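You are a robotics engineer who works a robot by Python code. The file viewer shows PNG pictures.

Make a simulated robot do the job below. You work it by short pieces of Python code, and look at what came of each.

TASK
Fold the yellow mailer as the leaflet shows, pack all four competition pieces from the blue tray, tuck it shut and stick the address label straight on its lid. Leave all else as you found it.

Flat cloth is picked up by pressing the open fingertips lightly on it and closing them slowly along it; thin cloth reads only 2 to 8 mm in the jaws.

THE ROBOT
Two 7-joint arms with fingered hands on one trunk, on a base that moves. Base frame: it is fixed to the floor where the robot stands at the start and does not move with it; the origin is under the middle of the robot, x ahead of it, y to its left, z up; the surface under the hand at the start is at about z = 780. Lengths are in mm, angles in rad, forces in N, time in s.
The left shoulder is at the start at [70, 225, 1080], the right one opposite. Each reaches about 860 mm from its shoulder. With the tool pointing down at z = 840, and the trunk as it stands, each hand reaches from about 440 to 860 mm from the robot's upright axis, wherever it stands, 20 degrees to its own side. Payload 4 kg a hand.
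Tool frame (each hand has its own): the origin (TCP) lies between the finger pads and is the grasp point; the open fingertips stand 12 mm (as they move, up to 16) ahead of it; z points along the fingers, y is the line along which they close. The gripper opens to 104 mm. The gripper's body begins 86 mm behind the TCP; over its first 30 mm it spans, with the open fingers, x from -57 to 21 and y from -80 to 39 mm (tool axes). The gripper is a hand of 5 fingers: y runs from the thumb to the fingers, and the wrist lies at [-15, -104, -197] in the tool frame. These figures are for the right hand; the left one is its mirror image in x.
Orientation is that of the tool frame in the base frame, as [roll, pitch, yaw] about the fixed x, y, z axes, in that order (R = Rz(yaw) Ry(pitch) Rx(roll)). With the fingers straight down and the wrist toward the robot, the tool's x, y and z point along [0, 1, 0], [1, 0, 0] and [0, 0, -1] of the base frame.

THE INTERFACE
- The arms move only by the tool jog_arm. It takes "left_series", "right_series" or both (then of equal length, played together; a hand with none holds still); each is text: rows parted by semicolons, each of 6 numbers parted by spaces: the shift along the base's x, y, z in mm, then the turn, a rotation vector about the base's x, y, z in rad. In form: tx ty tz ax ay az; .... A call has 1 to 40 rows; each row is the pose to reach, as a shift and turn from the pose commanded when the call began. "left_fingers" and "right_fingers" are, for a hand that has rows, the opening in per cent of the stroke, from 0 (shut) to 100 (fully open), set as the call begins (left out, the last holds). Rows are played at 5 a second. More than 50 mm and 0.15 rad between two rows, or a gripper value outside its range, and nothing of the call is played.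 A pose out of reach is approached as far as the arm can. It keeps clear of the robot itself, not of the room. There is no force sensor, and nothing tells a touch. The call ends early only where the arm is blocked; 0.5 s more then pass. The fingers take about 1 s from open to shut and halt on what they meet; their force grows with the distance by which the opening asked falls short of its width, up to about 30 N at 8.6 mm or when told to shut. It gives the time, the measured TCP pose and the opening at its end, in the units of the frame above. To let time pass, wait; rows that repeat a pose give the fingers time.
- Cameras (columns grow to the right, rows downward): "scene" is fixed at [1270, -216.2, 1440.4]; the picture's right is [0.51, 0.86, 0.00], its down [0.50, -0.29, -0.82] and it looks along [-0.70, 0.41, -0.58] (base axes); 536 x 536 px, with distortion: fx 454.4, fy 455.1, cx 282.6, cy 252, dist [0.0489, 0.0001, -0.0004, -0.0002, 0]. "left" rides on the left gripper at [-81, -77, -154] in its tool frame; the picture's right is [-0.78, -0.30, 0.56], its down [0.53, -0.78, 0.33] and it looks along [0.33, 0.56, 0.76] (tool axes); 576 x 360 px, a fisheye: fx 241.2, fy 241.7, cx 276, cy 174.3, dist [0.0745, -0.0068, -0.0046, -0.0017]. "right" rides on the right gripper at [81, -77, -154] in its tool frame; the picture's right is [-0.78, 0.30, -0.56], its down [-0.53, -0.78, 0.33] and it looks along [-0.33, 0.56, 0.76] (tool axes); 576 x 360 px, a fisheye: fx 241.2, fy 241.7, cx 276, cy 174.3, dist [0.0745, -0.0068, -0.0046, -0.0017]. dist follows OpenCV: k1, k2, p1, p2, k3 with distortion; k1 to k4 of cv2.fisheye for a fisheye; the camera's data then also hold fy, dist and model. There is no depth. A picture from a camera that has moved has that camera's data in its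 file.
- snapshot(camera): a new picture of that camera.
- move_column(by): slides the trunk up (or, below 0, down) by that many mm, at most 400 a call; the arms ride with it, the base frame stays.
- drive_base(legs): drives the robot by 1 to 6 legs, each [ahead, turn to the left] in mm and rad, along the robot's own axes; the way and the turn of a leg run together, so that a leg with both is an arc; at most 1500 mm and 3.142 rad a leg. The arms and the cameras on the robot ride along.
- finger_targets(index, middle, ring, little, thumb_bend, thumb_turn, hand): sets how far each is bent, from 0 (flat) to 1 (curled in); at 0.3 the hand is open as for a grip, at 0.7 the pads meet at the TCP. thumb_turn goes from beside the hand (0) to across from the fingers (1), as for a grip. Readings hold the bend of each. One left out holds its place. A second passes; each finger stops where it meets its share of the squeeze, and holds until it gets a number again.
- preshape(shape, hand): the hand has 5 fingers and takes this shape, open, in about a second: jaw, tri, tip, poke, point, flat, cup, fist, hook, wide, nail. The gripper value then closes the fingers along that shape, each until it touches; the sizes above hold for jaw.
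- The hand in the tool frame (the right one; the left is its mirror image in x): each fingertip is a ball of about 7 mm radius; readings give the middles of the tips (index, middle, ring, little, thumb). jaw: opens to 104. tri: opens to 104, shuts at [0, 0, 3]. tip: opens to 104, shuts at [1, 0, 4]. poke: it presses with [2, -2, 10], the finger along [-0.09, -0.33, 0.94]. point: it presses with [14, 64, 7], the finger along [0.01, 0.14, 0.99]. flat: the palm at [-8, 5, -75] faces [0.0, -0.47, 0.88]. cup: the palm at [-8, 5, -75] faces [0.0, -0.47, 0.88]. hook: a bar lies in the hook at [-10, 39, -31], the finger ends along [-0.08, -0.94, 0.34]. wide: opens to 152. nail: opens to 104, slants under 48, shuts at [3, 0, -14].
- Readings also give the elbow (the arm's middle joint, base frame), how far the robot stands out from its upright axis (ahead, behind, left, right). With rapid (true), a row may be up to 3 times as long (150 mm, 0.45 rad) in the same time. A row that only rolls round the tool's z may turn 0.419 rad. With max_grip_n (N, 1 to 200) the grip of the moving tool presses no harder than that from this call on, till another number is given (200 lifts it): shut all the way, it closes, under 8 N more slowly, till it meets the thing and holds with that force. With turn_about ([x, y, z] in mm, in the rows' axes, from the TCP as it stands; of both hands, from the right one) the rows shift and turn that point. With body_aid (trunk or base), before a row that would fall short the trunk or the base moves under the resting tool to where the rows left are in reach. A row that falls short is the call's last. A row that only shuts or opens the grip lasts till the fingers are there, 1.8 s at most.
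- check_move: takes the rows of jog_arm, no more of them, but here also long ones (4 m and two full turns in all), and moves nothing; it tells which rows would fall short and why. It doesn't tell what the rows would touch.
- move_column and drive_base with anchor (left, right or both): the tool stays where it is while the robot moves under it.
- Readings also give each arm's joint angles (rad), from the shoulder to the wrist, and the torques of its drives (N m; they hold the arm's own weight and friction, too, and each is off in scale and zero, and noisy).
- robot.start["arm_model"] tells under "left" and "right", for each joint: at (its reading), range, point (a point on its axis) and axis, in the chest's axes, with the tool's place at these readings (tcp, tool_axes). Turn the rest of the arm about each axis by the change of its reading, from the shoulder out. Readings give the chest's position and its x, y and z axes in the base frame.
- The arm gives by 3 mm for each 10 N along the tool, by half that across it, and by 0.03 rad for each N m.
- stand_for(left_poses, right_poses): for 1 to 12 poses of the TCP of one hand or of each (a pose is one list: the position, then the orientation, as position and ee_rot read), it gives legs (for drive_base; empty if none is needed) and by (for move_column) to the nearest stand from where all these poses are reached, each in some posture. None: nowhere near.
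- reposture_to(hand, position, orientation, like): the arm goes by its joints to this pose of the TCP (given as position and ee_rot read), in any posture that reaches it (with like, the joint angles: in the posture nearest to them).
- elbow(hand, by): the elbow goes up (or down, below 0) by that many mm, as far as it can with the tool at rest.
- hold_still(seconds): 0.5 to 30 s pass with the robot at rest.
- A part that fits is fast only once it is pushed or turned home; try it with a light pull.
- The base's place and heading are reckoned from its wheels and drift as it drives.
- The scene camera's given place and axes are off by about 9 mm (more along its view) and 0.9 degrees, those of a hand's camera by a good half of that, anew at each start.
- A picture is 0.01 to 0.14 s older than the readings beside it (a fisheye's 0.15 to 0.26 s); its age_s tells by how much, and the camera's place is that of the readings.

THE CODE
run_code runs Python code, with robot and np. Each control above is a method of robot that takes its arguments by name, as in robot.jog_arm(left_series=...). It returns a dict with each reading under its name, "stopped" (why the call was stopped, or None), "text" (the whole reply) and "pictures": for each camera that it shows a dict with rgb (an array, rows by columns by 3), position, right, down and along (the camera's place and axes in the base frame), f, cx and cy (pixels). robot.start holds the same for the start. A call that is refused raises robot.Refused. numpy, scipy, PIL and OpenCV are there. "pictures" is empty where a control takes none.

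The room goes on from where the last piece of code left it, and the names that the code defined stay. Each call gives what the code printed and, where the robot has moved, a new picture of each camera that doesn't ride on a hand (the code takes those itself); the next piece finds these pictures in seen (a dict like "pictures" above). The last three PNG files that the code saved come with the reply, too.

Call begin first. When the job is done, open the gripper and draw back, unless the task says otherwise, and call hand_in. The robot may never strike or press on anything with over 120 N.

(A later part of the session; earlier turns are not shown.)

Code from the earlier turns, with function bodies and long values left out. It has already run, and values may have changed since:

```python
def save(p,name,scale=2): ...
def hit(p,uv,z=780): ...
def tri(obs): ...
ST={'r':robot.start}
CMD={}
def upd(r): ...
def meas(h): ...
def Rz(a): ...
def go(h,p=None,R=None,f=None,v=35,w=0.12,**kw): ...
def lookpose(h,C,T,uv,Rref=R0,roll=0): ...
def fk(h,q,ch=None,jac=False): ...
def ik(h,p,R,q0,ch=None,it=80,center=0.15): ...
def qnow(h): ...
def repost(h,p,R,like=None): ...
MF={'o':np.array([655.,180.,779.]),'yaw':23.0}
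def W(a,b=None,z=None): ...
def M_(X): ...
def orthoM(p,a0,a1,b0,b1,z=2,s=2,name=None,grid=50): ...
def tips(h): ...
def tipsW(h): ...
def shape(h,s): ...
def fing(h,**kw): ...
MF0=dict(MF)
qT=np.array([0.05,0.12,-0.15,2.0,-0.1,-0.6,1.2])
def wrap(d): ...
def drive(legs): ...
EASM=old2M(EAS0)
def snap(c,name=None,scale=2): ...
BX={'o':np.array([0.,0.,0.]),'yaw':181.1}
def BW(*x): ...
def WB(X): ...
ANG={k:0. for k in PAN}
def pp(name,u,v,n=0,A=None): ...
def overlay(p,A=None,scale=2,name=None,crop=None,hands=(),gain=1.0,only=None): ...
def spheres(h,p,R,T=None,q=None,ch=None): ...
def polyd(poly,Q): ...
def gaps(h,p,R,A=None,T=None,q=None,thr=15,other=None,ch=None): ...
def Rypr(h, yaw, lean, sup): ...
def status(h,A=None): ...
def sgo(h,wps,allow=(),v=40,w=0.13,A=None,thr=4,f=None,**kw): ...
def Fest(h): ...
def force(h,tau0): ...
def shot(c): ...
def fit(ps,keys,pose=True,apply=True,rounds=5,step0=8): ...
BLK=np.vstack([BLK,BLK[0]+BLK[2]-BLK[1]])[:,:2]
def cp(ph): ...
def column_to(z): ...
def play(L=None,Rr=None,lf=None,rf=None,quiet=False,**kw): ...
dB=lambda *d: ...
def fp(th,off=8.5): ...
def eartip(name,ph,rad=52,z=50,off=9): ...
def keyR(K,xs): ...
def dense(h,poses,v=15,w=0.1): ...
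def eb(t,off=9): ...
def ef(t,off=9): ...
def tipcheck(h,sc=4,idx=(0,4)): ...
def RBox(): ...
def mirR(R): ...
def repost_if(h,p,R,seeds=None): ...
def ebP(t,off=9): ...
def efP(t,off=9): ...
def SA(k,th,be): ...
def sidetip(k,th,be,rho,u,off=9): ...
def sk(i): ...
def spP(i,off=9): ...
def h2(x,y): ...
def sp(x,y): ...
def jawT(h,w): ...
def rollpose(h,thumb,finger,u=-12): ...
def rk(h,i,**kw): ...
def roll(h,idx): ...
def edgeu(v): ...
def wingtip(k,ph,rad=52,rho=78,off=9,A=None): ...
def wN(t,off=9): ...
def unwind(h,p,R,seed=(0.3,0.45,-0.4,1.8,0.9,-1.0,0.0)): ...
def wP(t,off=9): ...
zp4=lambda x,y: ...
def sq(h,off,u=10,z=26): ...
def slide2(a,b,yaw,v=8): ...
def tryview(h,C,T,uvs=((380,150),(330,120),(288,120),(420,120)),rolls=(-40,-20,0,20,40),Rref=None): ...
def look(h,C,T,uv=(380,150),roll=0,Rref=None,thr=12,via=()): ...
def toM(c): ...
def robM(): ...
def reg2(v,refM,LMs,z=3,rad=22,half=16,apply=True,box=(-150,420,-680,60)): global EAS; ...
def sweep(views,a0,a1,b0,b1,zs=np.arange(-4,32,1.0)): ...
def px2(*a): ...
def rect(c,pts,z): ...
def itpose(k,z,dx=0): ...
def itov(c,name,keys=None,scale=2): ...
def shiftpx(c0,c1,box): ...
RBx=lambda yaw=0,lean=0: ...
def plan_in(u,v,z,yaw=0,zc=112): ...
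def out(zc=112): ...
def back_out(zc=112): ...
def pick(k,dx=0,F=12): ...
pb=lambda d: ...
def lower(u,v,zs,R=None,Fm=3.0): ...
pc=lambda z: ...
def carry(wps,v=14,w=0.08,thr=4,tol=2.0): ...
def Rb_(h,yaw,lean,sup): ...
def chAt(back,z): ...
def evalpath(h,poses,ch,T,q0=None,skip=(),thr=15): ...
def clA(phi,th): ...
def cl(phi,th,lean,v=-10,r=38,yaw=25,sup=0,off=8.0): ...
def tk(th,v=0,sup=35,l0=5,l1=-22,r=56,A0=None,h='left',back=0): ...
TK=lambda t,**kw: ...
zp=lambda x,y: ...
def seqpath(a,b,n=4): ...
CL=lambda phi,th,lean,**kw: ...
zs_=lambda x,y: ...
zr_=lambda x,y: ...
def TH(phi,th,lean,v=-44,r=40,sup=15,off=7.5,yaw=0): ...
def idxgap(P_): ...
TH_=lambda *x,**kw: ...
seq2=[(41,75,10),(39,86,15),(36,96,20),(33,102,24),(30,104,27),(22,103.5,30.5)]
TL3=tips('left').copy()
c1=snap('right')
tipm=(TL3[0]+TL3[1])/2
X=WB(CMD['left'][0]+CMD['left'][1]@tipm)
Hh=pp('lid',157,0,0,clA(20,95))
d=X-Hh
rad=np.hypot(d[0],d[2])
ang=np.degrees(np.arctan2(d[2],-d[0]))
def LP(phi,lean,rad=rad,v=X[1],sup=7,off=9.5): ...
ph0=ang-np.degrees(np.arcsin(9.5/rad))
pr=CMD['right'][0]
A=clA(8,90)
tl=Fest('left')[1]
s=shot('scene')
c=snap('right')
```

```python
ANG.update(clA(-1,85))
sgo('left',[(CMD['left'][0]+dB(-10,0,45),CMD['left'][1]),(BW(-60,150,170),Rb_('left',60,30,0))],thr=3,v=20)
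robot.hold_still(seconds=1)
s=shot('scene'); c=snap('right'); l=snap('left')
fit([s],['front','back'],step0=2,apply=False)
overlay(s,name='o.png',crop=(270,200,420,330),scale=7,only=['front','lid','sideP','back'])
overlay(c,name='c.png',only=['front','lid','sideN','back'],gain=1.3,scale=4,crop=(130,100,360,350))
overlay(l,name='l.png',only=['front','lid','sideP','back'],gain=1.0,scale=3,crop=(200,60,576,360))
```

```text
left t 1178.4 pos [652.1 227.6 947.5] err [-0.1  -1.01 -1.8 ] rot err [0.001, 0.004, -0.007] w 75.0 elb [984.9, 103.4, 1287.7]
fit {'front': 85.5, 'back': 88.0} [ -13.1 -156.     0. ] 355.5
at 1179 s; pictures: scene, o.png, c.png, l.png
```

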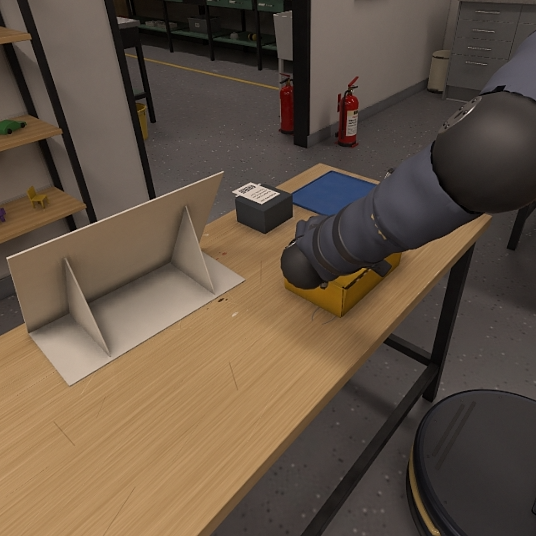

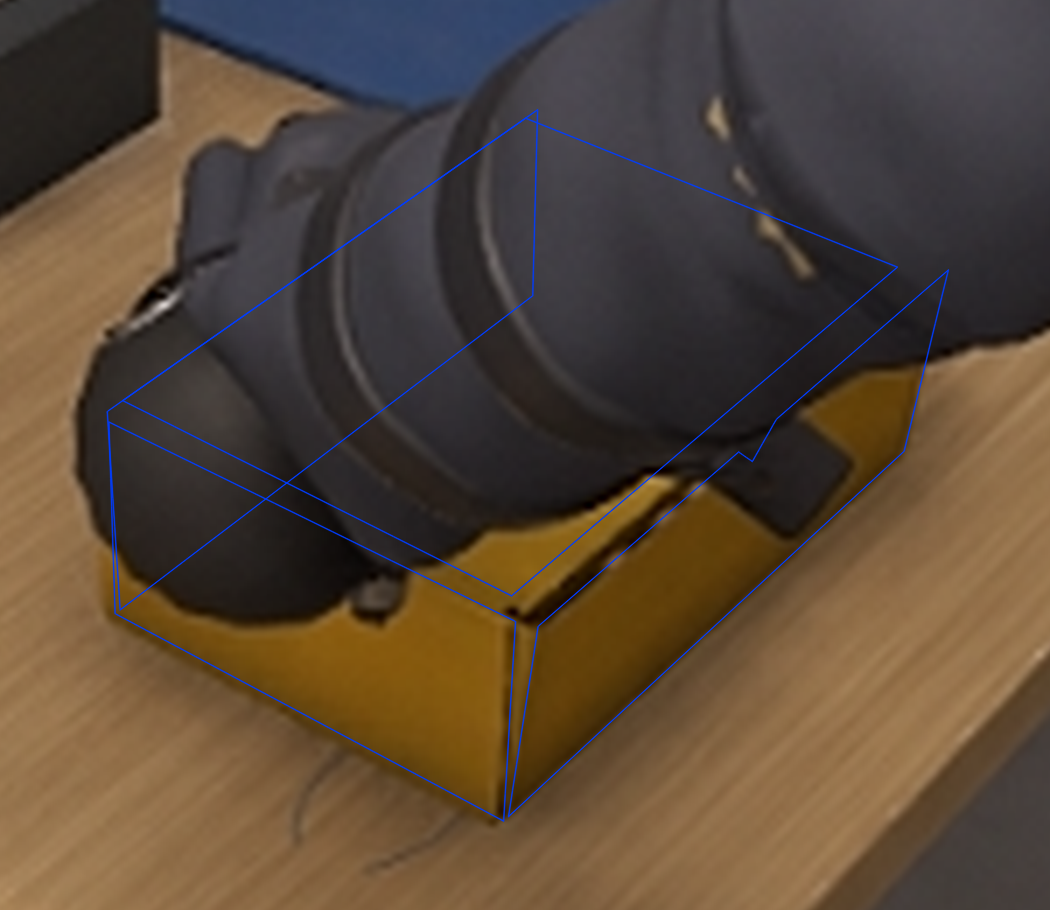

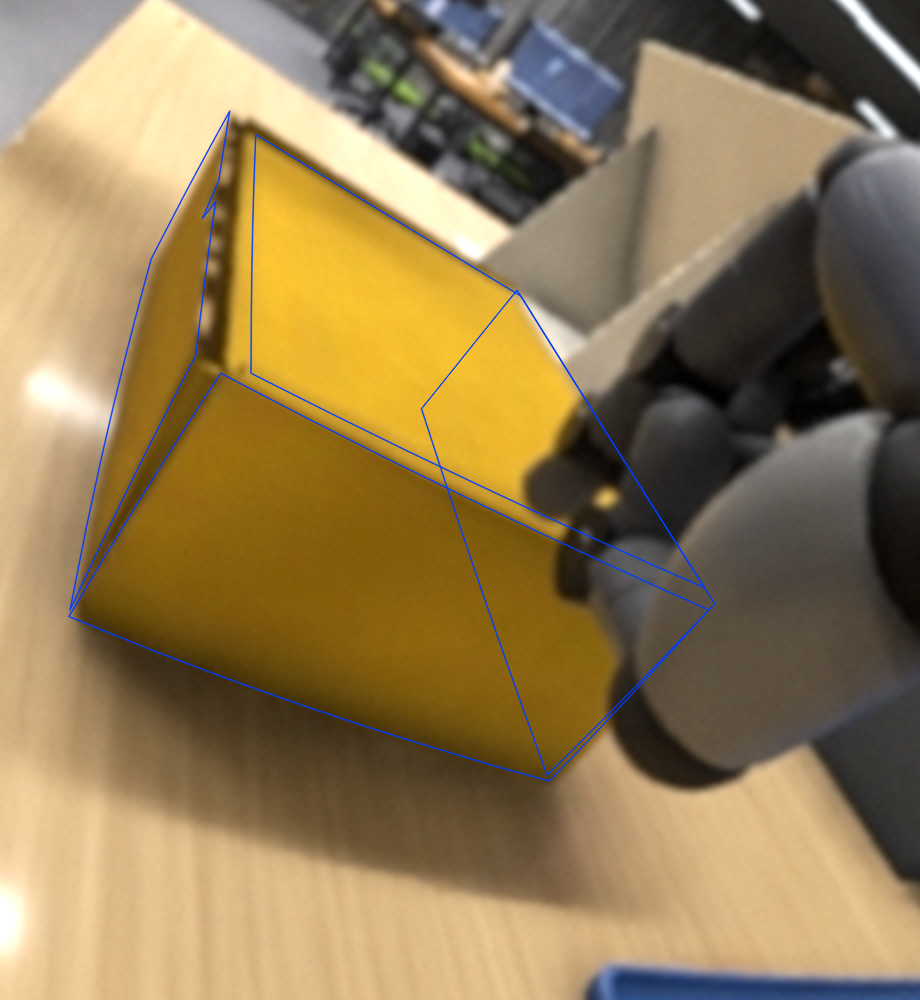

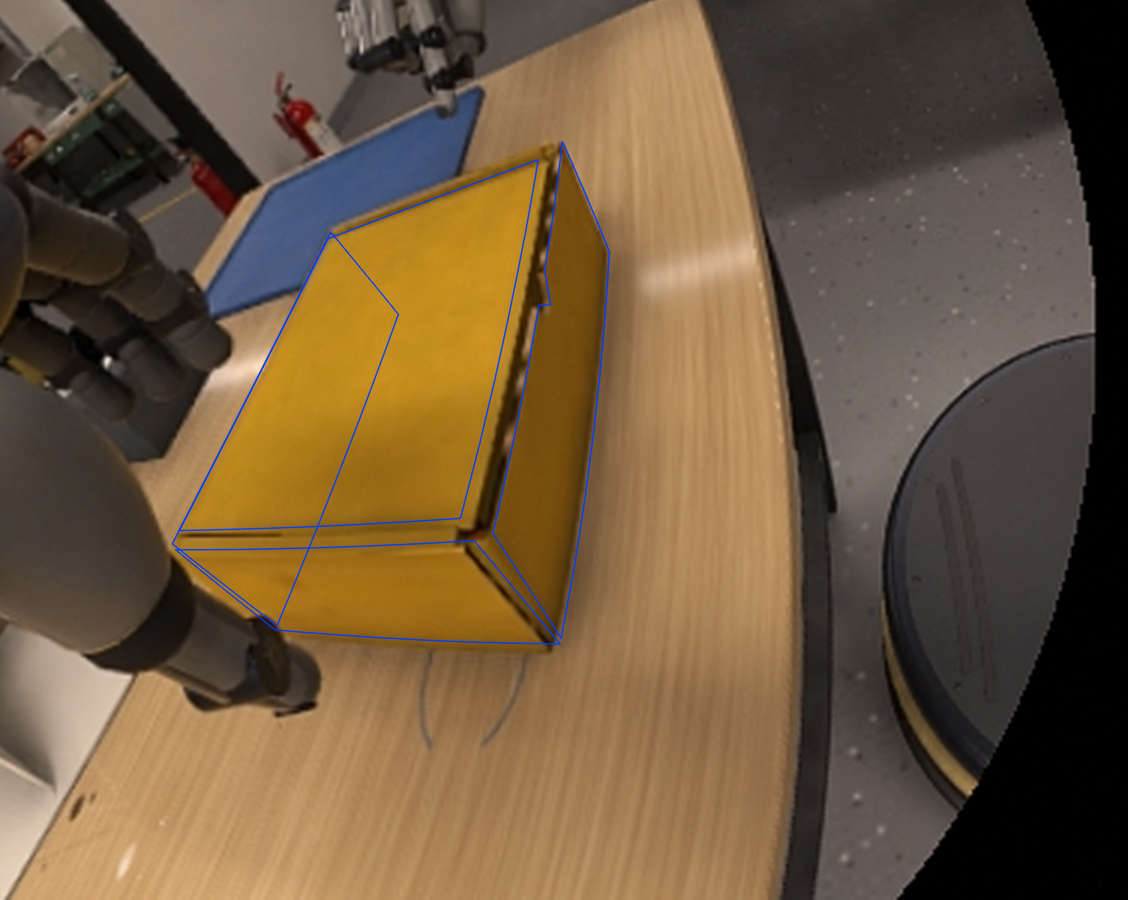

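```python
import os,glob
BX['o']=np.array([-13.3,-156.5,0]); BX['yaw']=355.4; ANG['back']=90; ANG.update(clA(-1,86))
def o2M(a,b): return M_(MF0['o']+Rz(MF0['yaw'])@np.array([a,b,0.]))[:2].round()
print([o2M(*w).tolist() for w in [(530,50),(565,380),(595,720),(630,1100),(-750,1180),(-830,0)]], M_(np.array([0,0,779.3])).round())
print(sorted(os.listdir('.')))
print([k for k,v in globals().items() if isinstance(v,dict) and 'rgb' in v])
print(BLK)
```

```text
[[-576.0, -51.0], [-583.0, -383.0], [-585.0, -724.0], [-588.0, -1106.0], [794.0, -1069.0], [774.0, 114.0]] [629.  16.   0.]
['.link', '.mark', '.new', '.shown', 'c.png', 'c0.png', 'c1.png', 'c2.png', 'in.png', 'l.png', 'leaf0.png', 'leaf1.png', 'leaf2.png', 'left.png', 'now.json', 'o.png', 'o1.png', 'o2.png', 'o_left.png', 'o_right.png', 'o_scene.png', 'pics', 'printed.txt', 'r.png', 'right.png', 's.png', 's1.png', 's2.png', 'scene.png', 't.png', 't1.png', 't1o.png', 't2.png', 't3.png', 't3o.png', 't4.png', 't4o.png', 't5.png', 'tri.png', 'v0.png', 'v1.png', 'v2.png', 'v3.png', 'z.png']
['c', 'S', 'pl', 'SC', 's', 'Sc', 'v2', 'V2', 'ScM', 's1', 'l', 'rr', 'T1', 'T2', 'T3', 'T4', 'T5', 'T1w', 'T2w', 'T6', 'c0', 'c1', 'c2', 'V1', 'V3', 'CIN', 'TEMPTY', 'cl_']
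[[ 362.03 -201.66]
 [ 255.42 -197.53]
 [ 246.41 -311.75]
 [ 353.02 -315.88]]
at 1179 s; pictures: none, as the robot has not moved
```

View /workdir/runs/start0/leaf2.png

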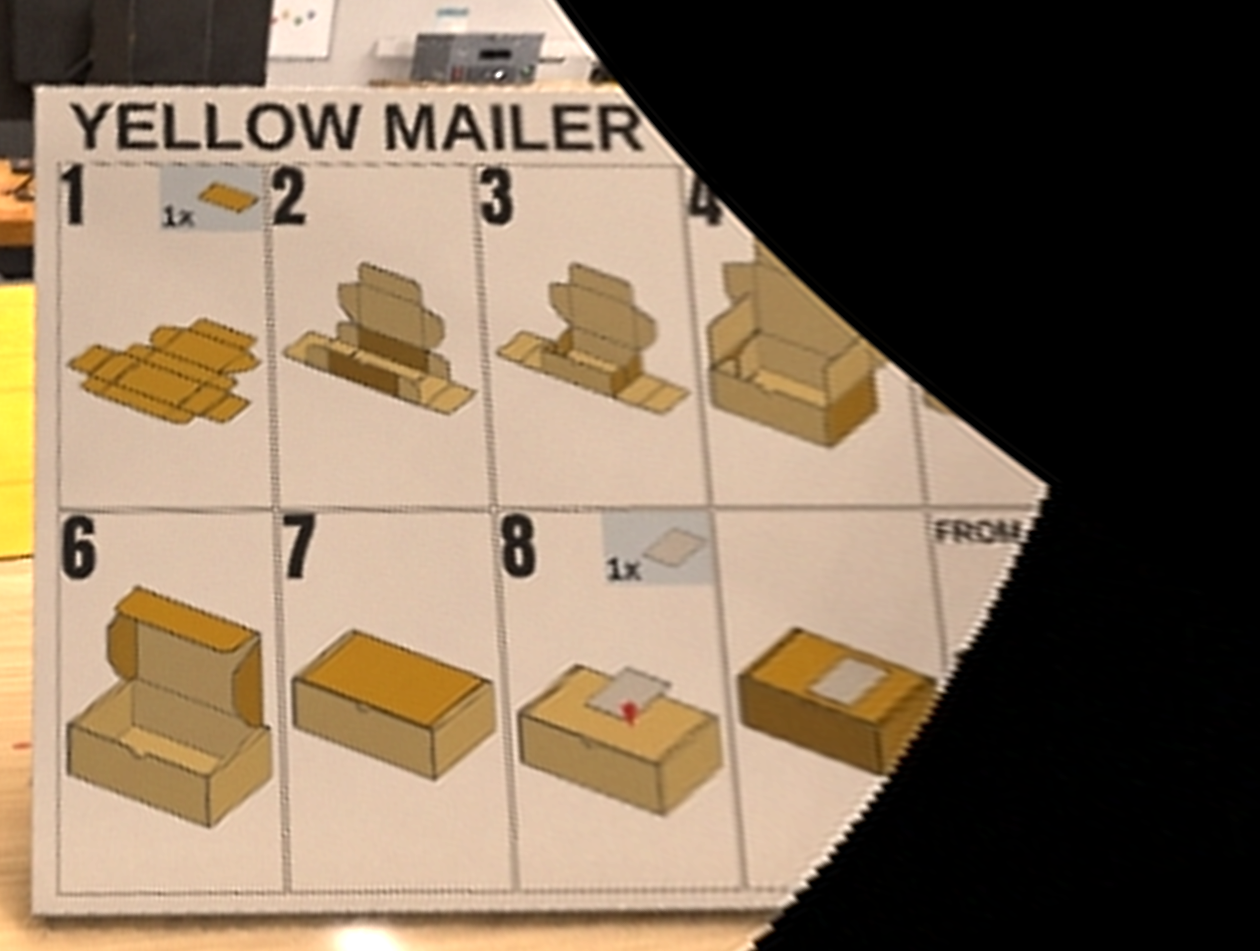

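View /workdir/runs/start0/leaf1.png

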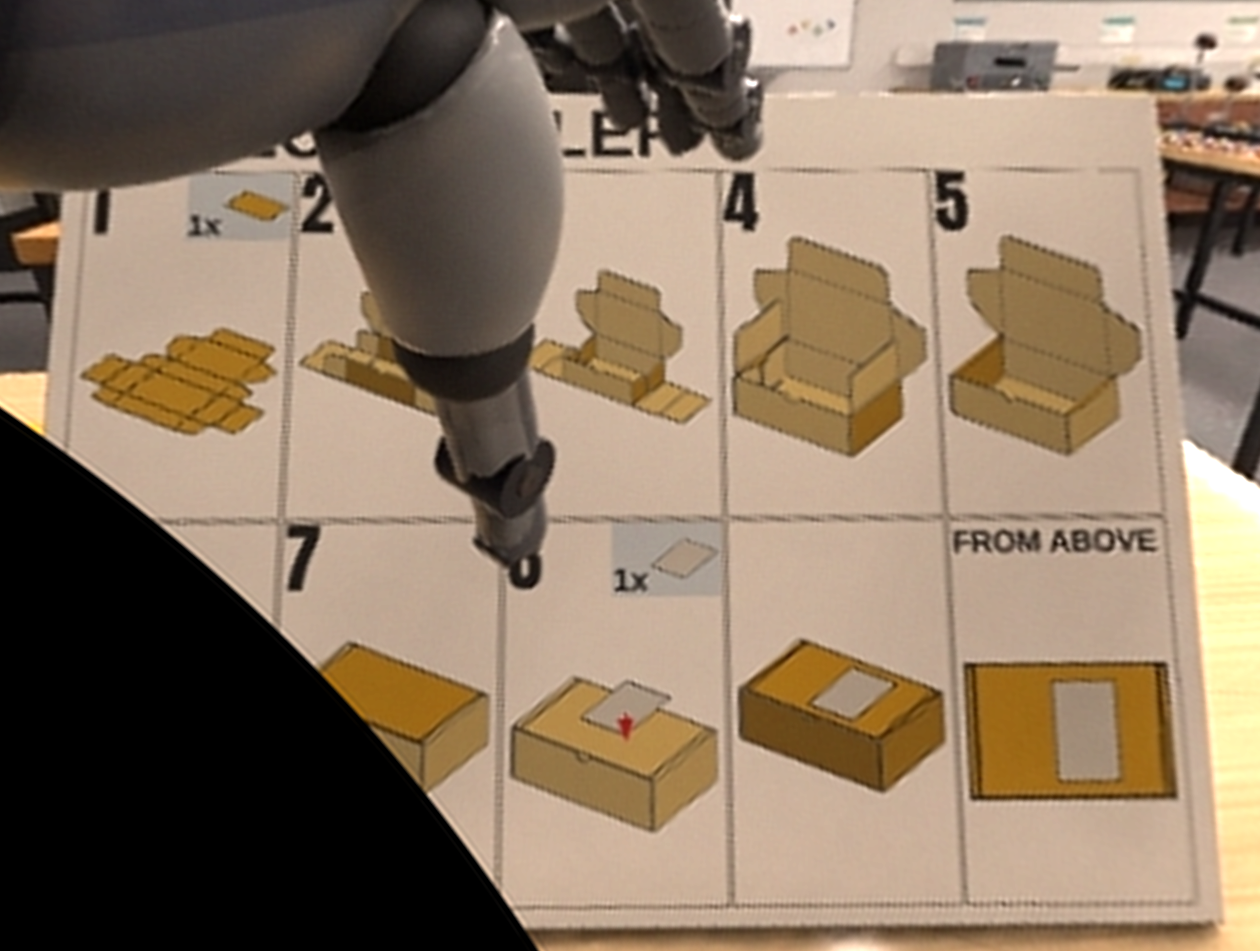

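```python
def chM(a,b,hd,z):
    p=W(a,b,0); p[2]=z; return p,Rz(MF['yaw']+hd)
T0R=np.array([[9,7,4],[-9,7,4],[-25,-7.4,-55],[-36,-9,-63],[0,-8,3]],float)
def RyM(h,hd,yaw,lean,sup): return Rz(hd)@Rypr(h,yaw,lean,sup)
seeds=[np.array([0.3,0.2,-0.3,1.3,0.0,0.8,0.3]),np.array([0.6,0.5,-1.0,1.2,-1.5,-1.0,2.0]),np.array([0.2,0.3,0,1.6,0,0.5,0])]
def bestq(h,poses,ch,T):
    rs=[evalpath(h,poses,ch,T,q0=q0,thr=25) for q0 in seeds]; rs.sort(key=lambda r:(r[0]>1,-r[1])); return rs[0]
for d in (560,620,700):
    for lat in (150,):
        for zc in (1050,1150,1250):
            R=RyM('right',176.5,0,90,0); P_=[(W(420,-260,85),R),(W(378,-257,82),R),(W(378,-257,150),R)]
            r=bestq('right',P_,chM(378+d,-257-lat,176.5,zc),T0R); print('pick',d,zc,r[:3],r[3][1].round(1))
for a in (-500,-560,-620):
    for zc in (1150,1250,1350):
        P_=[(BW(-50,-20,z),Rb_('right',0,ln,0)) for z,ln in ((160,78),(102,78))]+[(BW(-110,-20,102),Rb_('right',0,78,0))]
        r=bestq('right',P_,chM(a,-100,-4,zc),T0R); print('place',a,zc,r[:3],r[3][1].round(1))
print(M_(hit(s,[(515,248)],0)),M_(hit(s,[(452,365)],0)))
```

```text
pick 560 1050 (np.float64(0.0), np.float64(0.54), {}) [ 0.4  0.6 -1.1  1.8 -1.7 -1.2  2. ]
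pick 560 1150 (np.float64(0.0), np.float64(0.65), {}) [ 0.4  0.5 -1.2  1.5 -1.8 -1.3  2.2]
pick 560 1250 (np.float64(0.0), np.float64(0.47), {}) [ 0.4  0.3 -1.3  1.  -1.9 -1.5  2.5]
pick 620 1050 (np.float64(0.0), np.float64(0.74), {}) [ 0.5  0.5 -1.1  1.6 -1.7 -1.1  2.1]
pick 620 1150 (np.float64(0.0), np.float64(0.68), {}) [ 0.5  0.4 -1.2  1.2 -1.8 -1.3  2.3]
pick 620 1250 (np.float64(0.0), np.float64(0.35), {}) [ 0.6  0.1 -1.4  0.7 -1.8 -1.5  2.7]
pick 700 1050 (np.float64(0.0), np.float64(0.76), {}) [ 0.7  0.4 -1.1  1.3 -1.6 -1.1  2.2]
pick 700 1150 (np.float64(0.0), np.float64(0.48), {}) [ 0.7  0.2 -1.3  0.8 -1.7 -1.3  2.5]
pick 700 1250 (np.float64(32.1), np.float64(0.2), {}) [ 0.6 -0.1 -0.2  0.4  0.2  1.3 -0.2]
place -500 1150 (np.float64(0.0), np.float64(0.42), {'front': ('t1', 6.2), 'lid': ('t1', 6.0), 'tuck': ('t1', 6.1)}) [ 0.1  0.4 -1.2  1.9 -1.8 -1.3  1.7]
place -500 1250 (np.float64(0.0), np.float64(0.56), {'front': ('t1', 6.2), 'lid': ('t1', 6.0), 'tuck': ('t1', 6.1)}) [ 0.1  0.3 -1.2  1.5 -1.9 -1.4  2. ]
place -500 1350 (np.float64(0.0), np.float64(0.41), {'front': ('t1', 6.2), 'lid': ('t1', 6.0), 'tuck': ('t1', 6.1)}) [ 0.2  0.2 -1.3  1.  -1.9 -1.5  2.3]
place -560 1150 (np.float64(0.0), np.float64(0.54), {'front': ('t1', 6.2), 'lid': ('t1', 6.0), 'tuck': ('t1', 6.1)}) [ 0.2  0.4 -1.1  1.8 -1.7 -1.2  1.8]
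place -560 1250 (np.float64(0.0), np.float64(0.61), {'front': ('t1', 6.2), 'lid': ('t1', 6.0), 'tuck': ('t1', 6.1)}) [ 0.2  0.3 -1.2  1.4 -1.8 -1.3  2.1]
place -560 1350 (np.float64(0.0), np.float64(0.45), {'front': ('t1', 6.2), 'lid': ('t1', 6.0), 'tuck': ('t1', 6.1)}) [ 0.3  0.1 -1.3  0.9 -1.8 -1.5  2.4]
place -620 1150 (np.float64(0.0), np.float64(0.7), {'front': ('t1', 6.2), 'lid': ('t1', 6.0), 'tuck': ('t1', 6.1)}) [ 0.4  0.3 -1.1  1.6 -1.6 -1.2  1.8]
place -620 1250 (np.float64(0.0), np.float64(0.64), {'front': ('t1', 6.2), 'lid': ('t1', 6.0), 'tuck': ('t1', 6.1)}) [ 0.4  0.2 -1.2  1.3 -1.7 -1.3  2.1]
place -620 1350 (np.float64(0.0), np.float64(0.4), {'front': ('t1', 6.2), 'lid': ('t1', 6.0), 'tuck': ('t1', 6.1)}) [ 0.4 -0.  -1.4  0.6 -1.8 -1.5  2.5]
[[ -180.4  -1763.53  -779.3 ]] [[-191.95 -778.7  -779.3 ]]
at 1179 s; pictures: none, as the robot has not moved
```

```python
shape('left','poke')
sgo('left',[(W(-20,0,330),Rypr('left',20,50,0))],thr=15)
sgo('right',[(CMD['right'][0]+dB(0,-40,100),CMD['right'][1]),(W(0,-480,330),Rypr('right',30,50,0))],thr=15)
def tuckarms(hs_=('left','right')):
    for h in hs_:
        p,R,pts=fk(h,qT); repost(h,p,R,qT)
    for h in hs_:
        r=upd(robot.elbow(hand=h,by=-100)); print(r['stopped'],r[h+'_joint angles'])
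    print(ST['r']['stands out'])
tuckarms()
for h in ('left','right'): status(h)
```

```text
left t 1182.9 pos [ 613.3  212.5 1110.5] err [0.14 0.09 1.2 ] rot err [0.001, -0.002, -0.004] w 0.2 elb [1126.5, 177.7, 1252.8]
right t 1185.8 pos [ 448.7  663.2 1107.8] err [ 0.24 -0.51 -1.5 ] rot err [0.003, 0.004, 0.002] w 0.0 elb [801.3, 1051.3, 1195.8]
left [430.2, 339.0, 1195.8] [0.482, 0.791, -0.934, 2.004, -0.513, -0.894, 2.377] [900.6, 152.6, 1227.3]
right [355.6, 633.1, 1195.8] [0.126, 0.407, -0.382, 2.004, -0.344, -0.67, 1.724] [767.2, 941.5, 1135.6]
None [0.113, 0.368, -0.346, 2.005, -0.3, -0.663, 1.644]
None [0.047, 0.119, -0.148, 2.004, -0.096, -0.6, 1.192]
[615.0, 270.0, 408.0, 316.0]
left tipB [132.7 -11.6 416.7] thumbB [ 99.2   8.  438.4] q [ 0.11  0.37 -0.35  2.   -0.3  -0.66  1.65] elb [-348.   38.  354.] {}
right tipB [ 139.3 -307.4  415.8] thumbB [ 106.5 -329.2  436.4] q [ 0.05  0.12 -0.15  2.   -0.1  -0.6   1.19] elb [-404. -557.  334.] {}
at 1194 s; pictures: scene
```

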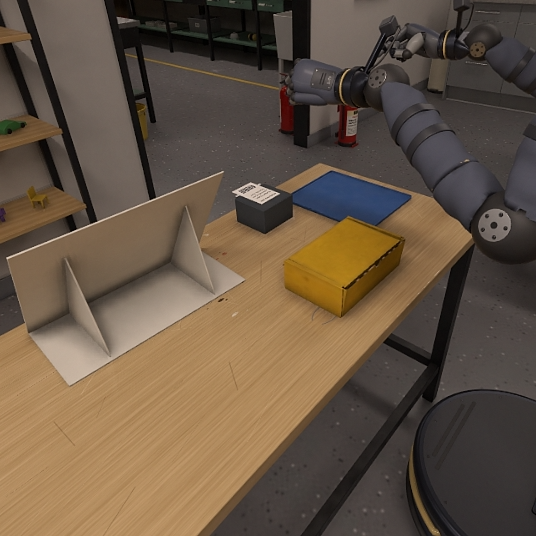

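```python
r=upd(robot.elbow(hand='left',by=-60)); print(r['stands out'])
SCLOSED=shot('scene'); fit([SCLOSED],[],step0=2)
def driveM(a,b,back=False):
    a0,b0,h0=robM(); ang=np.degrees(np.arctan2(b-b0,a-a0)); d=np.hypot(a-a0,b-b0)
    if back: ang+=180; d=-d
    drive([(0,wrap(ang-h0)*0.985)]); a0,b0,h0=robM(); d=np.sign(d)*np.hypot(a-a0,b-b0)
    r=drive([(d/1.02,0)]); print('robM',robM().round(1)); return r
def turnM(hd): drive([(0,wrap(hd-robM()[2])*0.985)]); print('robM',robM().round(1))
driveM(-580,-700)
l=snap('left','l.png'); r_=snap('right','r.png')
```

```text
[615.0, 270.0, 338.0, 317.0]
fit {} [ -13.3 -155.5    0. ] 355.0
drive None [467.2 294.   71.6] [615.0, 270.0, 338.0, 317.0]
drive None [596.9 690.2  71.2] [617.0, 270.0, 338.0, 317.0]
robM [-589.2 -694.4 -104. ]
at 1202 s; pictures: scene, l.png, r.png
```

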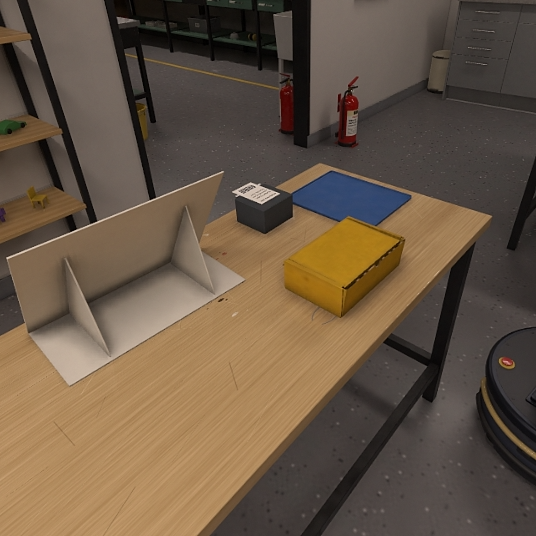

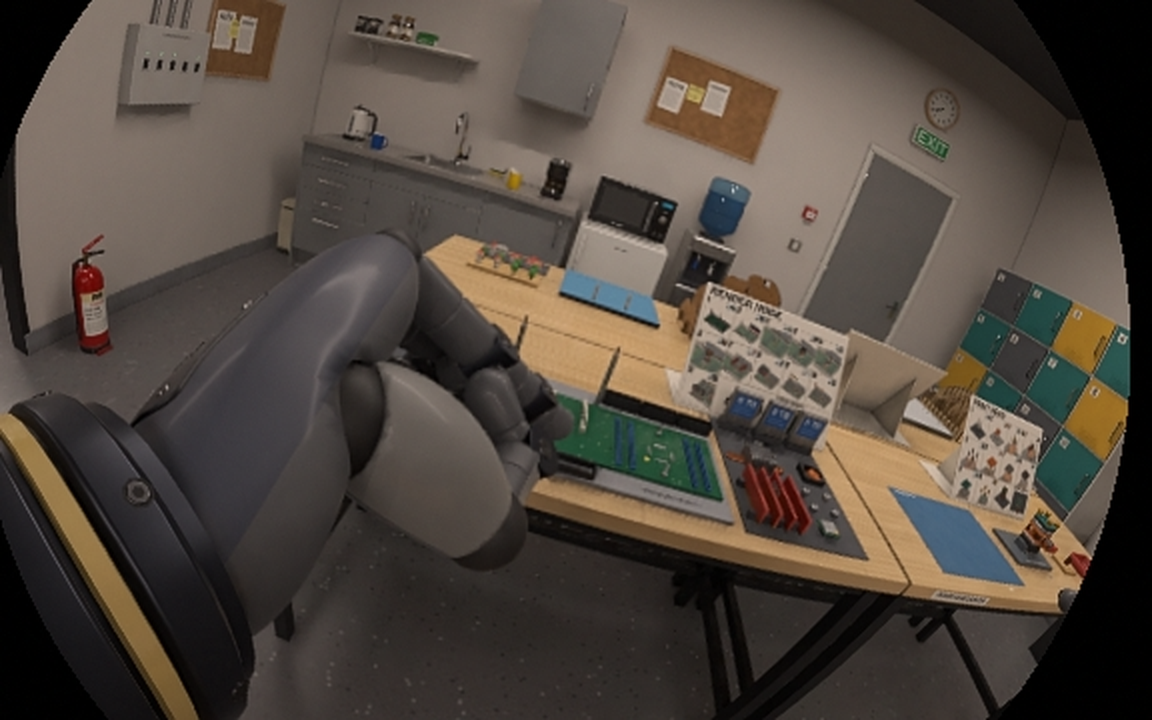

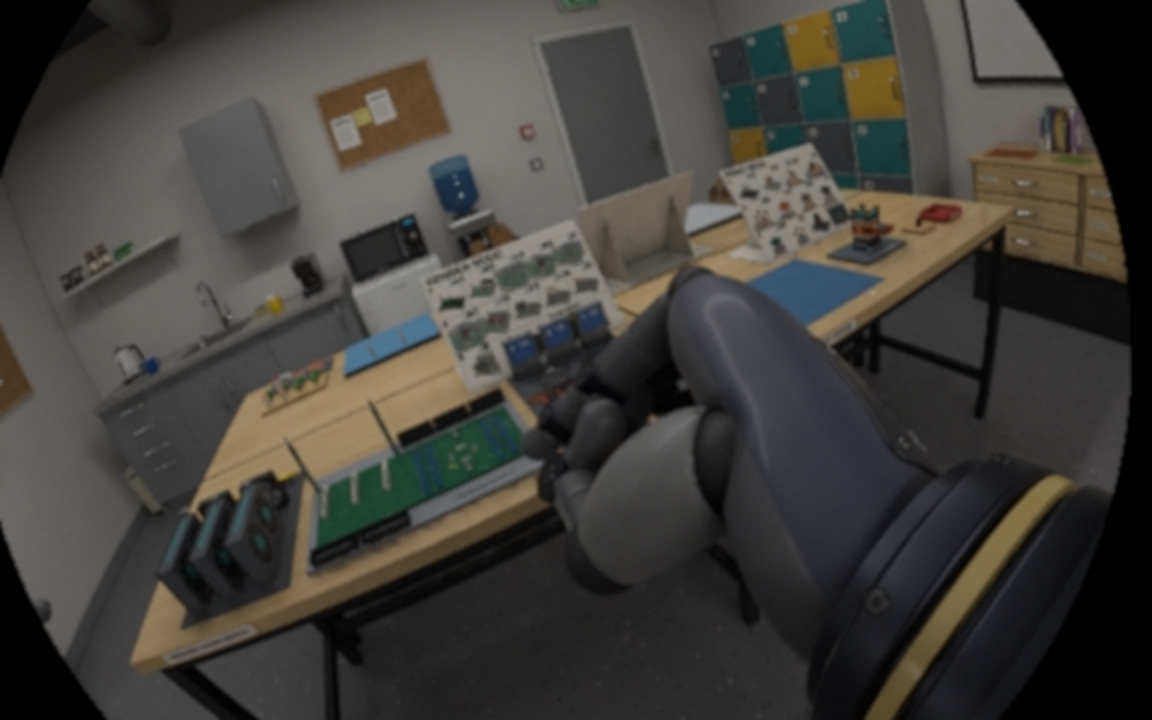

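```python
for z in (0,-40):
    print(z,M_(hit(r_,np.array([(133,661),(400,548),(1012,208)])/2,779.3+z)).round().tolist(),M_(hit(l,np.array([(535,492),(908,582),(1060,600)])/2,779.3+z)).round().tolist())
print(M_(tri([(r_,px2(312,570)),(l,px2(560,488))])[0]) if False else '')
print(M_(meas('left')[0]),M_(meas('right')[0]))
```

```text
0 [[-127.0, -1809.0, 0.0], [-724.0, -1765.0, 0.0], [-2770.0, -1519.0, 0.0]] [[-684.0, -1743.0, 0.0], [-1470.0, -1661.0, 0.0], [-2180.0, -1594.0, 0.0]]
-40 [[-72.0, -1864.0, -40.0], [-715.0, -1817.0, -40.0], [-2918.0, -1553.0, -40.0]] [[-693.0, -1788.0, -40.0], [-1541.0, -1700.0, -40.0], [-2306.0, -1628.0, -40.0]]

[ -586.95 -1313.91   413.1 ] [ -881.98 -1241.15   414.9 ]
at 1202 s; pictures: none, as the robot has not moved
```

```python
driveM(-440,-1070)
driveM(200,-1090)
driveM(820,-1080)
turnM(78)
l=snap('left','l.png'); r_=snap('right','r.png')
```

```text
drive None [598.3 688.  107.1] [616.0, 270.0, 338.0, 317.0]
drive None [ 478.1 1077.5  107.2] [614.0, 270.0, 338.0, 317.0]
robM [ -438.1 -1070.4   -68. ]
drive None [ 481.1 1078.8 -185.4] [615.0, 270.0, 338.0, 317.0]
drive None [-162.1 1144.2 -186. ] [614.0, 270.0, 338.0, 317.0]
robM [  205.4 -1082.8    -1.2]
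drive None [-159.6 1145.7 -184.2] [615.0, 270.0, 338.0, 317.0]
drive None [-775.1 1193.8 -184.3] [614.0, 270.0, 338.0, 317.0]
robM [  820.4 -1080.5     0.5]
drive None [-774.3 1191.4 -106.5] [615.0, 270.0, 337.0, 317.0]
robM [  819.5 -1078.2    78.3]
at 1223 s; pictures: scene, l.png, r.png
```

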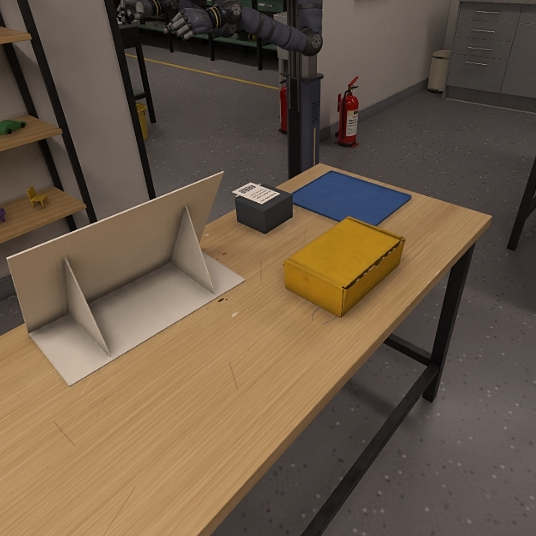

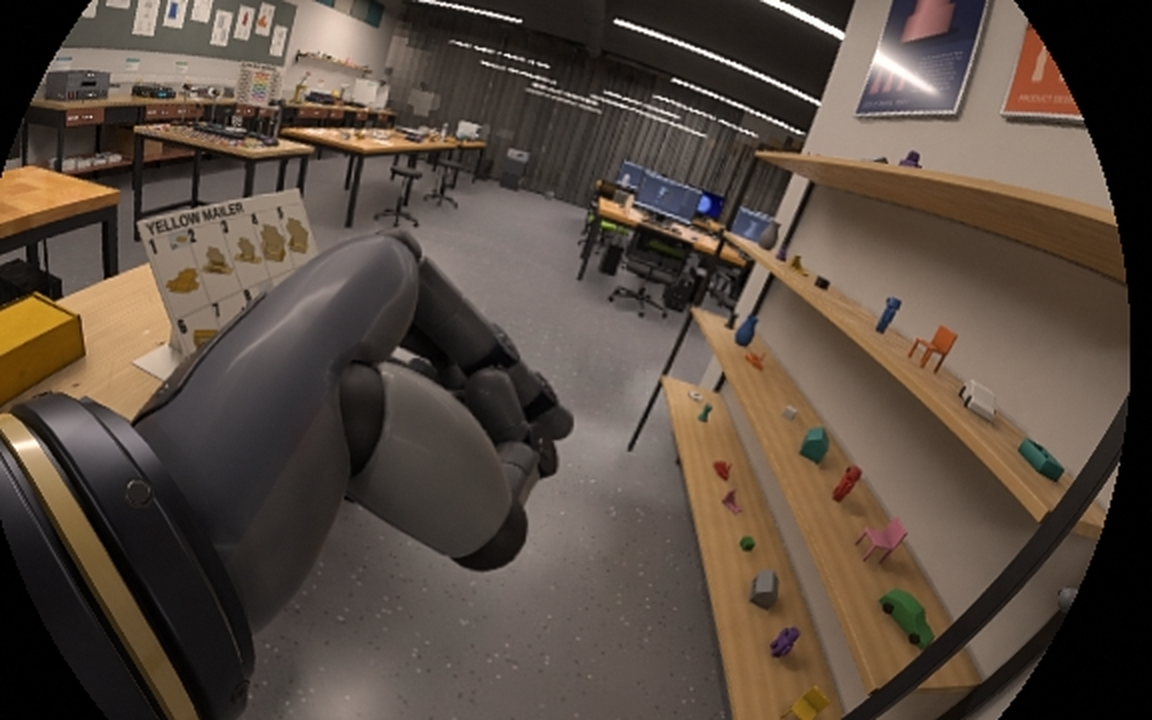

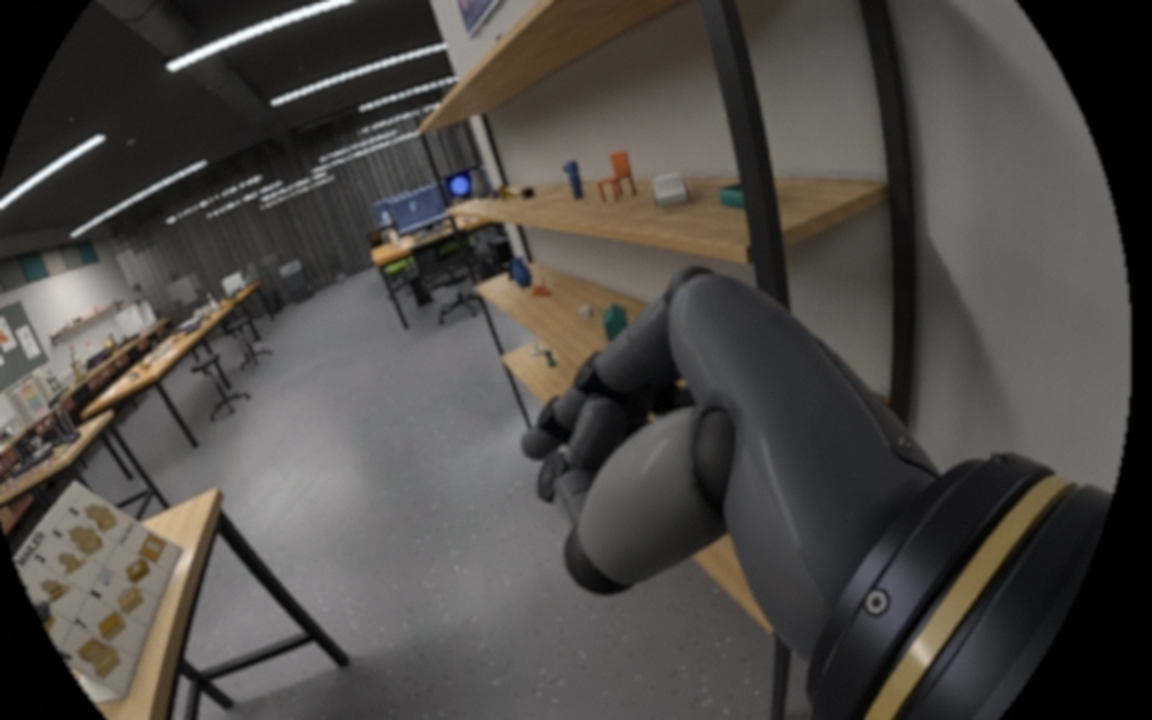

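```python
print('shelf far foot',M_(hit(l,[px2(631,450)],0)).round(),M_(hit(r_,[px2(527,425)],0)).round())
X,e=tri([(l,px2(1040,523)),(r_,px2(752,262))]); print('shelf near corner',M_(X).round(),e)
X,e=tri([(l,px2(726,232)),(r_,px2(447,211))]); print('shelf far corner',M_(X).round(),e)
print('table corner (497,620):',M_(hit(r_,[px2(219,490)],779.3)).round())
print('easel foot (169,-12):',M_(hit(l,[px2(134,361)],781)).round(),' box corner',M_(hit(l,[px2(86,357)],779.3)).round(),M_(BW(79,122,0)).round())
s=shot('scene'); overlay(s,name='o.png',crop=(130,0,400,200),scale=4,hands=('left','right'),only=[])
```

```text
shelf far foot [[1503. 1352. -779.]] [[1498. 1436. -779.]]
shelf near corner [1409. -329.  350.] [array([ 0.1, -0.3]), array([0.1, 0.4])]
shelf far corner [1462. 1262.  374.] [array([ 0.1, -0.1]), array([-0. ,  0.2])]
table corner (497,620): [[433. 580.   0.]]
easel foot (169,-12): [[133. -36.   2.]]  box corner [[ 44. -77.   0.]] [ 76. -41.   0.]
at 1223 s; pictures: o.png
```

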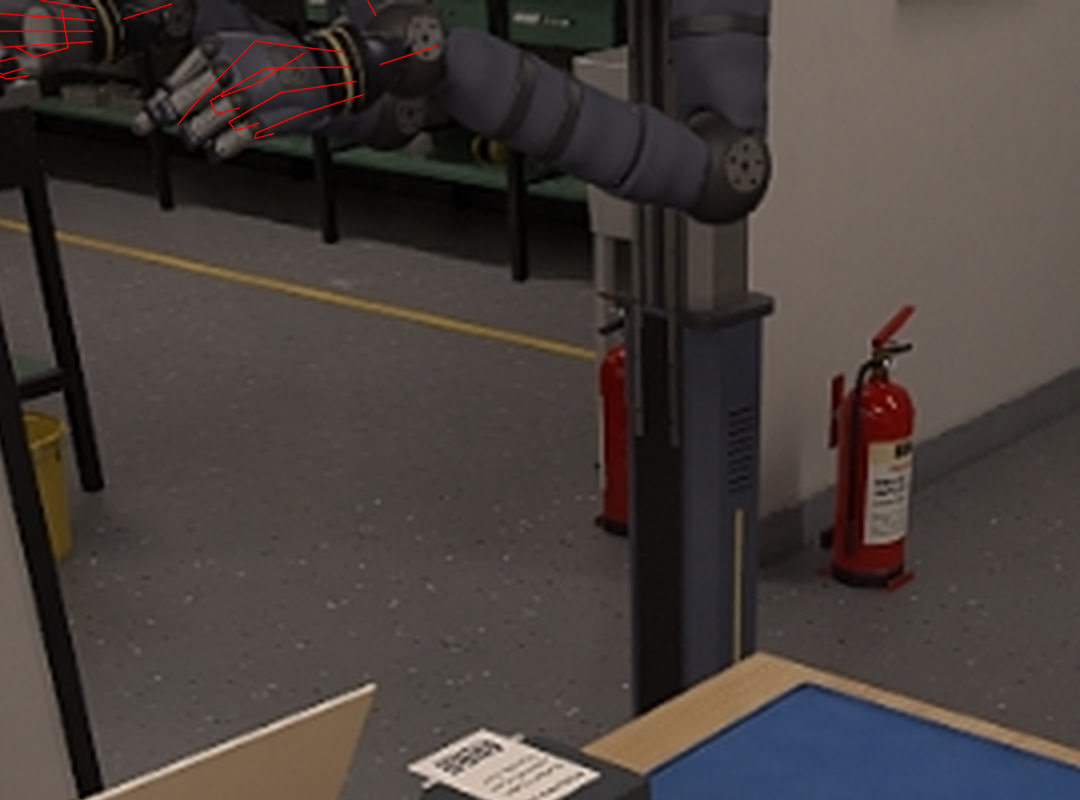

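```python
MFaisle=dict(o=MF['o'].copy(),yaw=MF['yaw'])
MF['o']=W(-35,-31,0); MF['yaw']+=1.0; EAS=W(EASM); print(robM())
driveM(950,-400)
turnM(176.5)
l=snap('left','l.png'); r_=snap('right','r.png')
```

```text
[  836.06 -1062.      77.34]
drive None [-772.9 1189.3 -103.6] [615.0, 270.0, 339.0, 314.0]
drive None [-939.6  547.  -104.4] [614.0, 270.0, 338.0, 316.0]
robM [ 957.9 -408.    79.4]
drive None [-934.1  543.6   -5.7] [615.0, 270.0, 337.0, 317.0]
robM [ 952.1 -405.   178.1]
at 1232 s; pictures: scene, l.png, r.png
```

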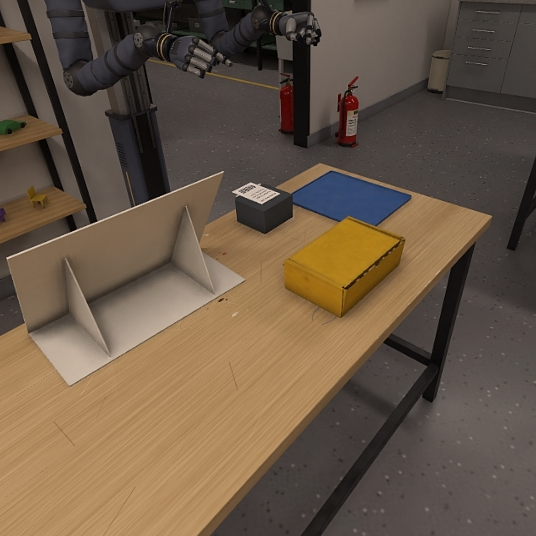

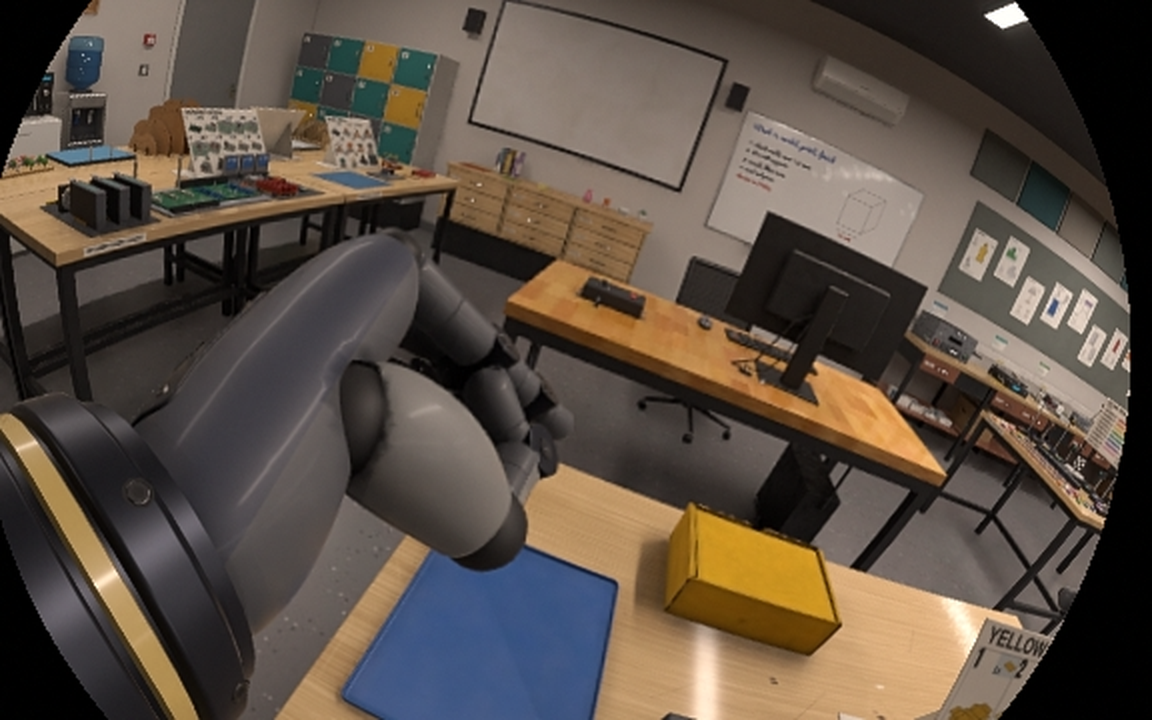

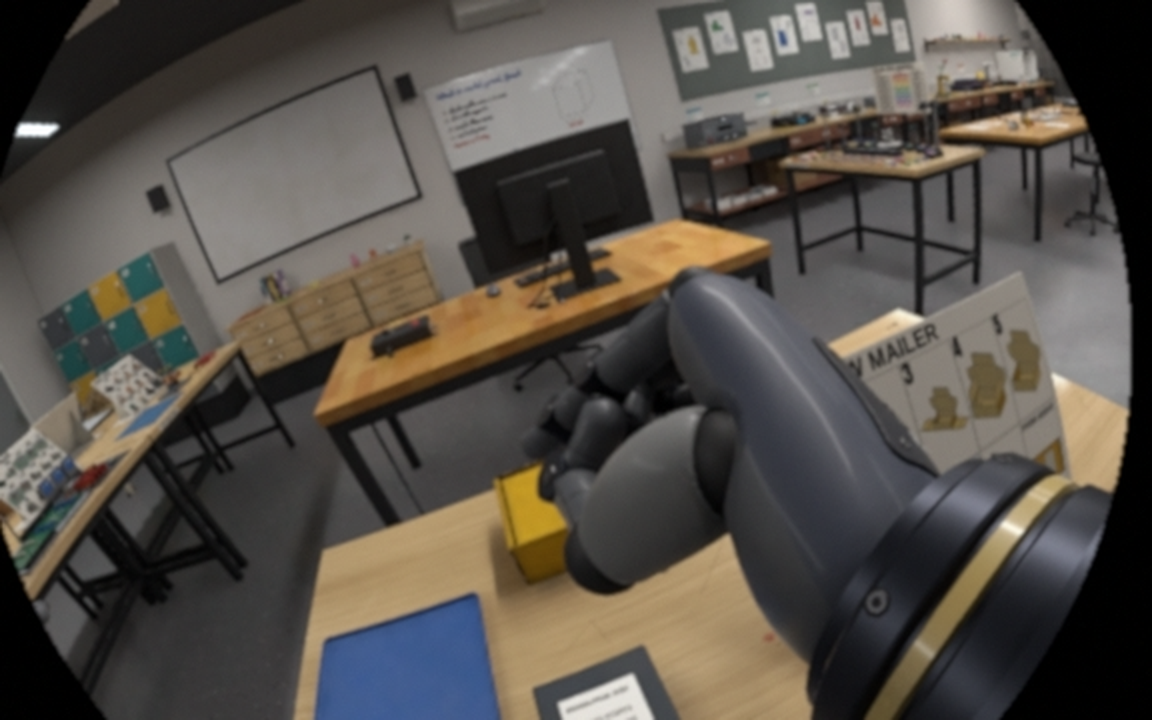

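```python
HD=177.0
def RH(h,yaw,lean,sup): return Rz(HD)@Rypr(h,yaw,lean,sup)
sgo('right',[(W(480,-130,420),RH('right',0,80,0))],thr=15)
column_to(1250)
for h in ('left','right'): print(M_(meas(h)[0]).round(),qnow(h).round(2))
def tryview2(h,C,T,uvs,rolls=(-60,-40,-20,0,20,40,60)):
    out=[]
    for uv in uvs:
        for ro in rolls:
            p,R=lookpose(h,W(*C),W(*T),uv,Rref=RH(h,0,0,0),roll=ro)
            q,e,pts,m=ik(h,p,R,qnow(h))
            if e<1: out.append((round(m,2),uv,ro,M_(p).round(),gaps(h,p,R,None,None,q,30)))
    out.sort(key=lambda x:-x[0])
    for o in out[:5]: print(o)
tryview2('left',(430,-330,330),(330,-260,80),[(340,110),(380,150),(400,200)])
tryview2('left',(520,-420,150),(360,-260,80),[(340,110),(380,150),(400,200)])
```

```text
right t 1235.0 pos [ 120.   215.4 1199.7] err [-1.69 -0.66  0.4 ] rot err [0.001, -0.0, -0.002] w 0.0 elb [-392.3, 143.8, 1126.4]
column [-418.8, 324.7, 1251.4] None [array([-0.9, -2.2,  1.1]), array([-1. ,  0.3,  0.6])]
[ 352. -536.  228.] [ 0.05  0.17 -0.19  2.   -0.14 -0.61  1.29]
[ 481. -131.  233.] [-0.36 -0.14  0.25  2.04 -0.6   0.46  0.63]
(np.float64(0.61), (340, 110), 20, array([ 360., -374.,  166.]), {})
(np.float64(0.61), (380, 150), 20, array([ 329., -366.,  181.]), {})
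(np.float64(0.61), (400, 200), 20, array([ 305., -350.,  196.]), {})
(np.float64(0.6), (400, 200), 40, array([ 292., -324.,  209.]), {})
(np.float64(0.59), (380, 150), 0, array([ 355., -375.,  168.]), {})
(np.float64(0.9), (340, 110), 60, array([ 346., -368.,  120.]), {})
(np.float64(0.89), (340, 110), 40, array([ 352., -375.,   91.]), {})
(np.float64(0.87), (340, 110), 20, array([ 364., -374.,   63.]), {})
(np.float64(0.87), (380, 150), 60, array([ 348., -355.,  146.]), {})
(np.float64(0.84), (340, 110), 0, array([ 383., -366.,   40.]), {})
at 1238 s; pictures: scene
```

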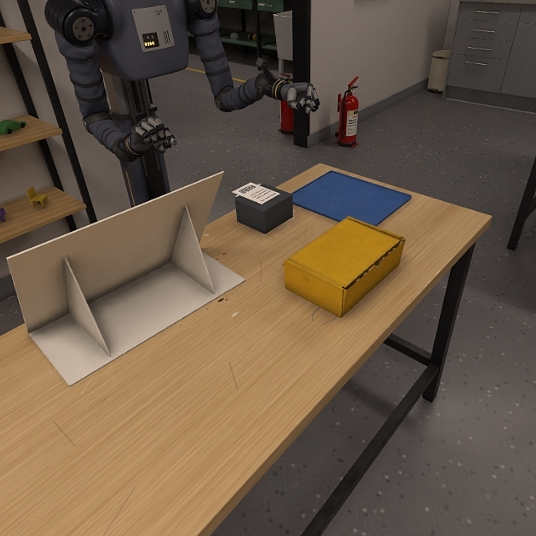

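```python
_gaps0=gaps
BLKH=80.
def gaps(h,p,R,A=None,T=None,q=None,thr=15,other=None,ch=None):
    out=_gaps0(h,p,R,A,T,q,thr,other,ch)
    X,r,nm=spheres(h,p,R,T,q,ch); XM=M_(X)
    d=np.hypot(polyd(BLK,XM[:,:2]),np.maximum(0,XM[:,2]-BLKH))-r; i=d.argmin()
    if d[i]<thr: out['blk']=(str(nm[i]),round(float(d[i]),1))
    return out
L1=look('left',(420,-340,340),(300,-300,60),(380,150),20,Rref=RH('left',0,0,0),thr=40); save(L1,'l1.png',2)
orthoM(L1,-120,450,-680,40,z=3,s=1.5,name='o.png')
```

```text
at 1241 s; pictures: scene, l1.png, o.png
```

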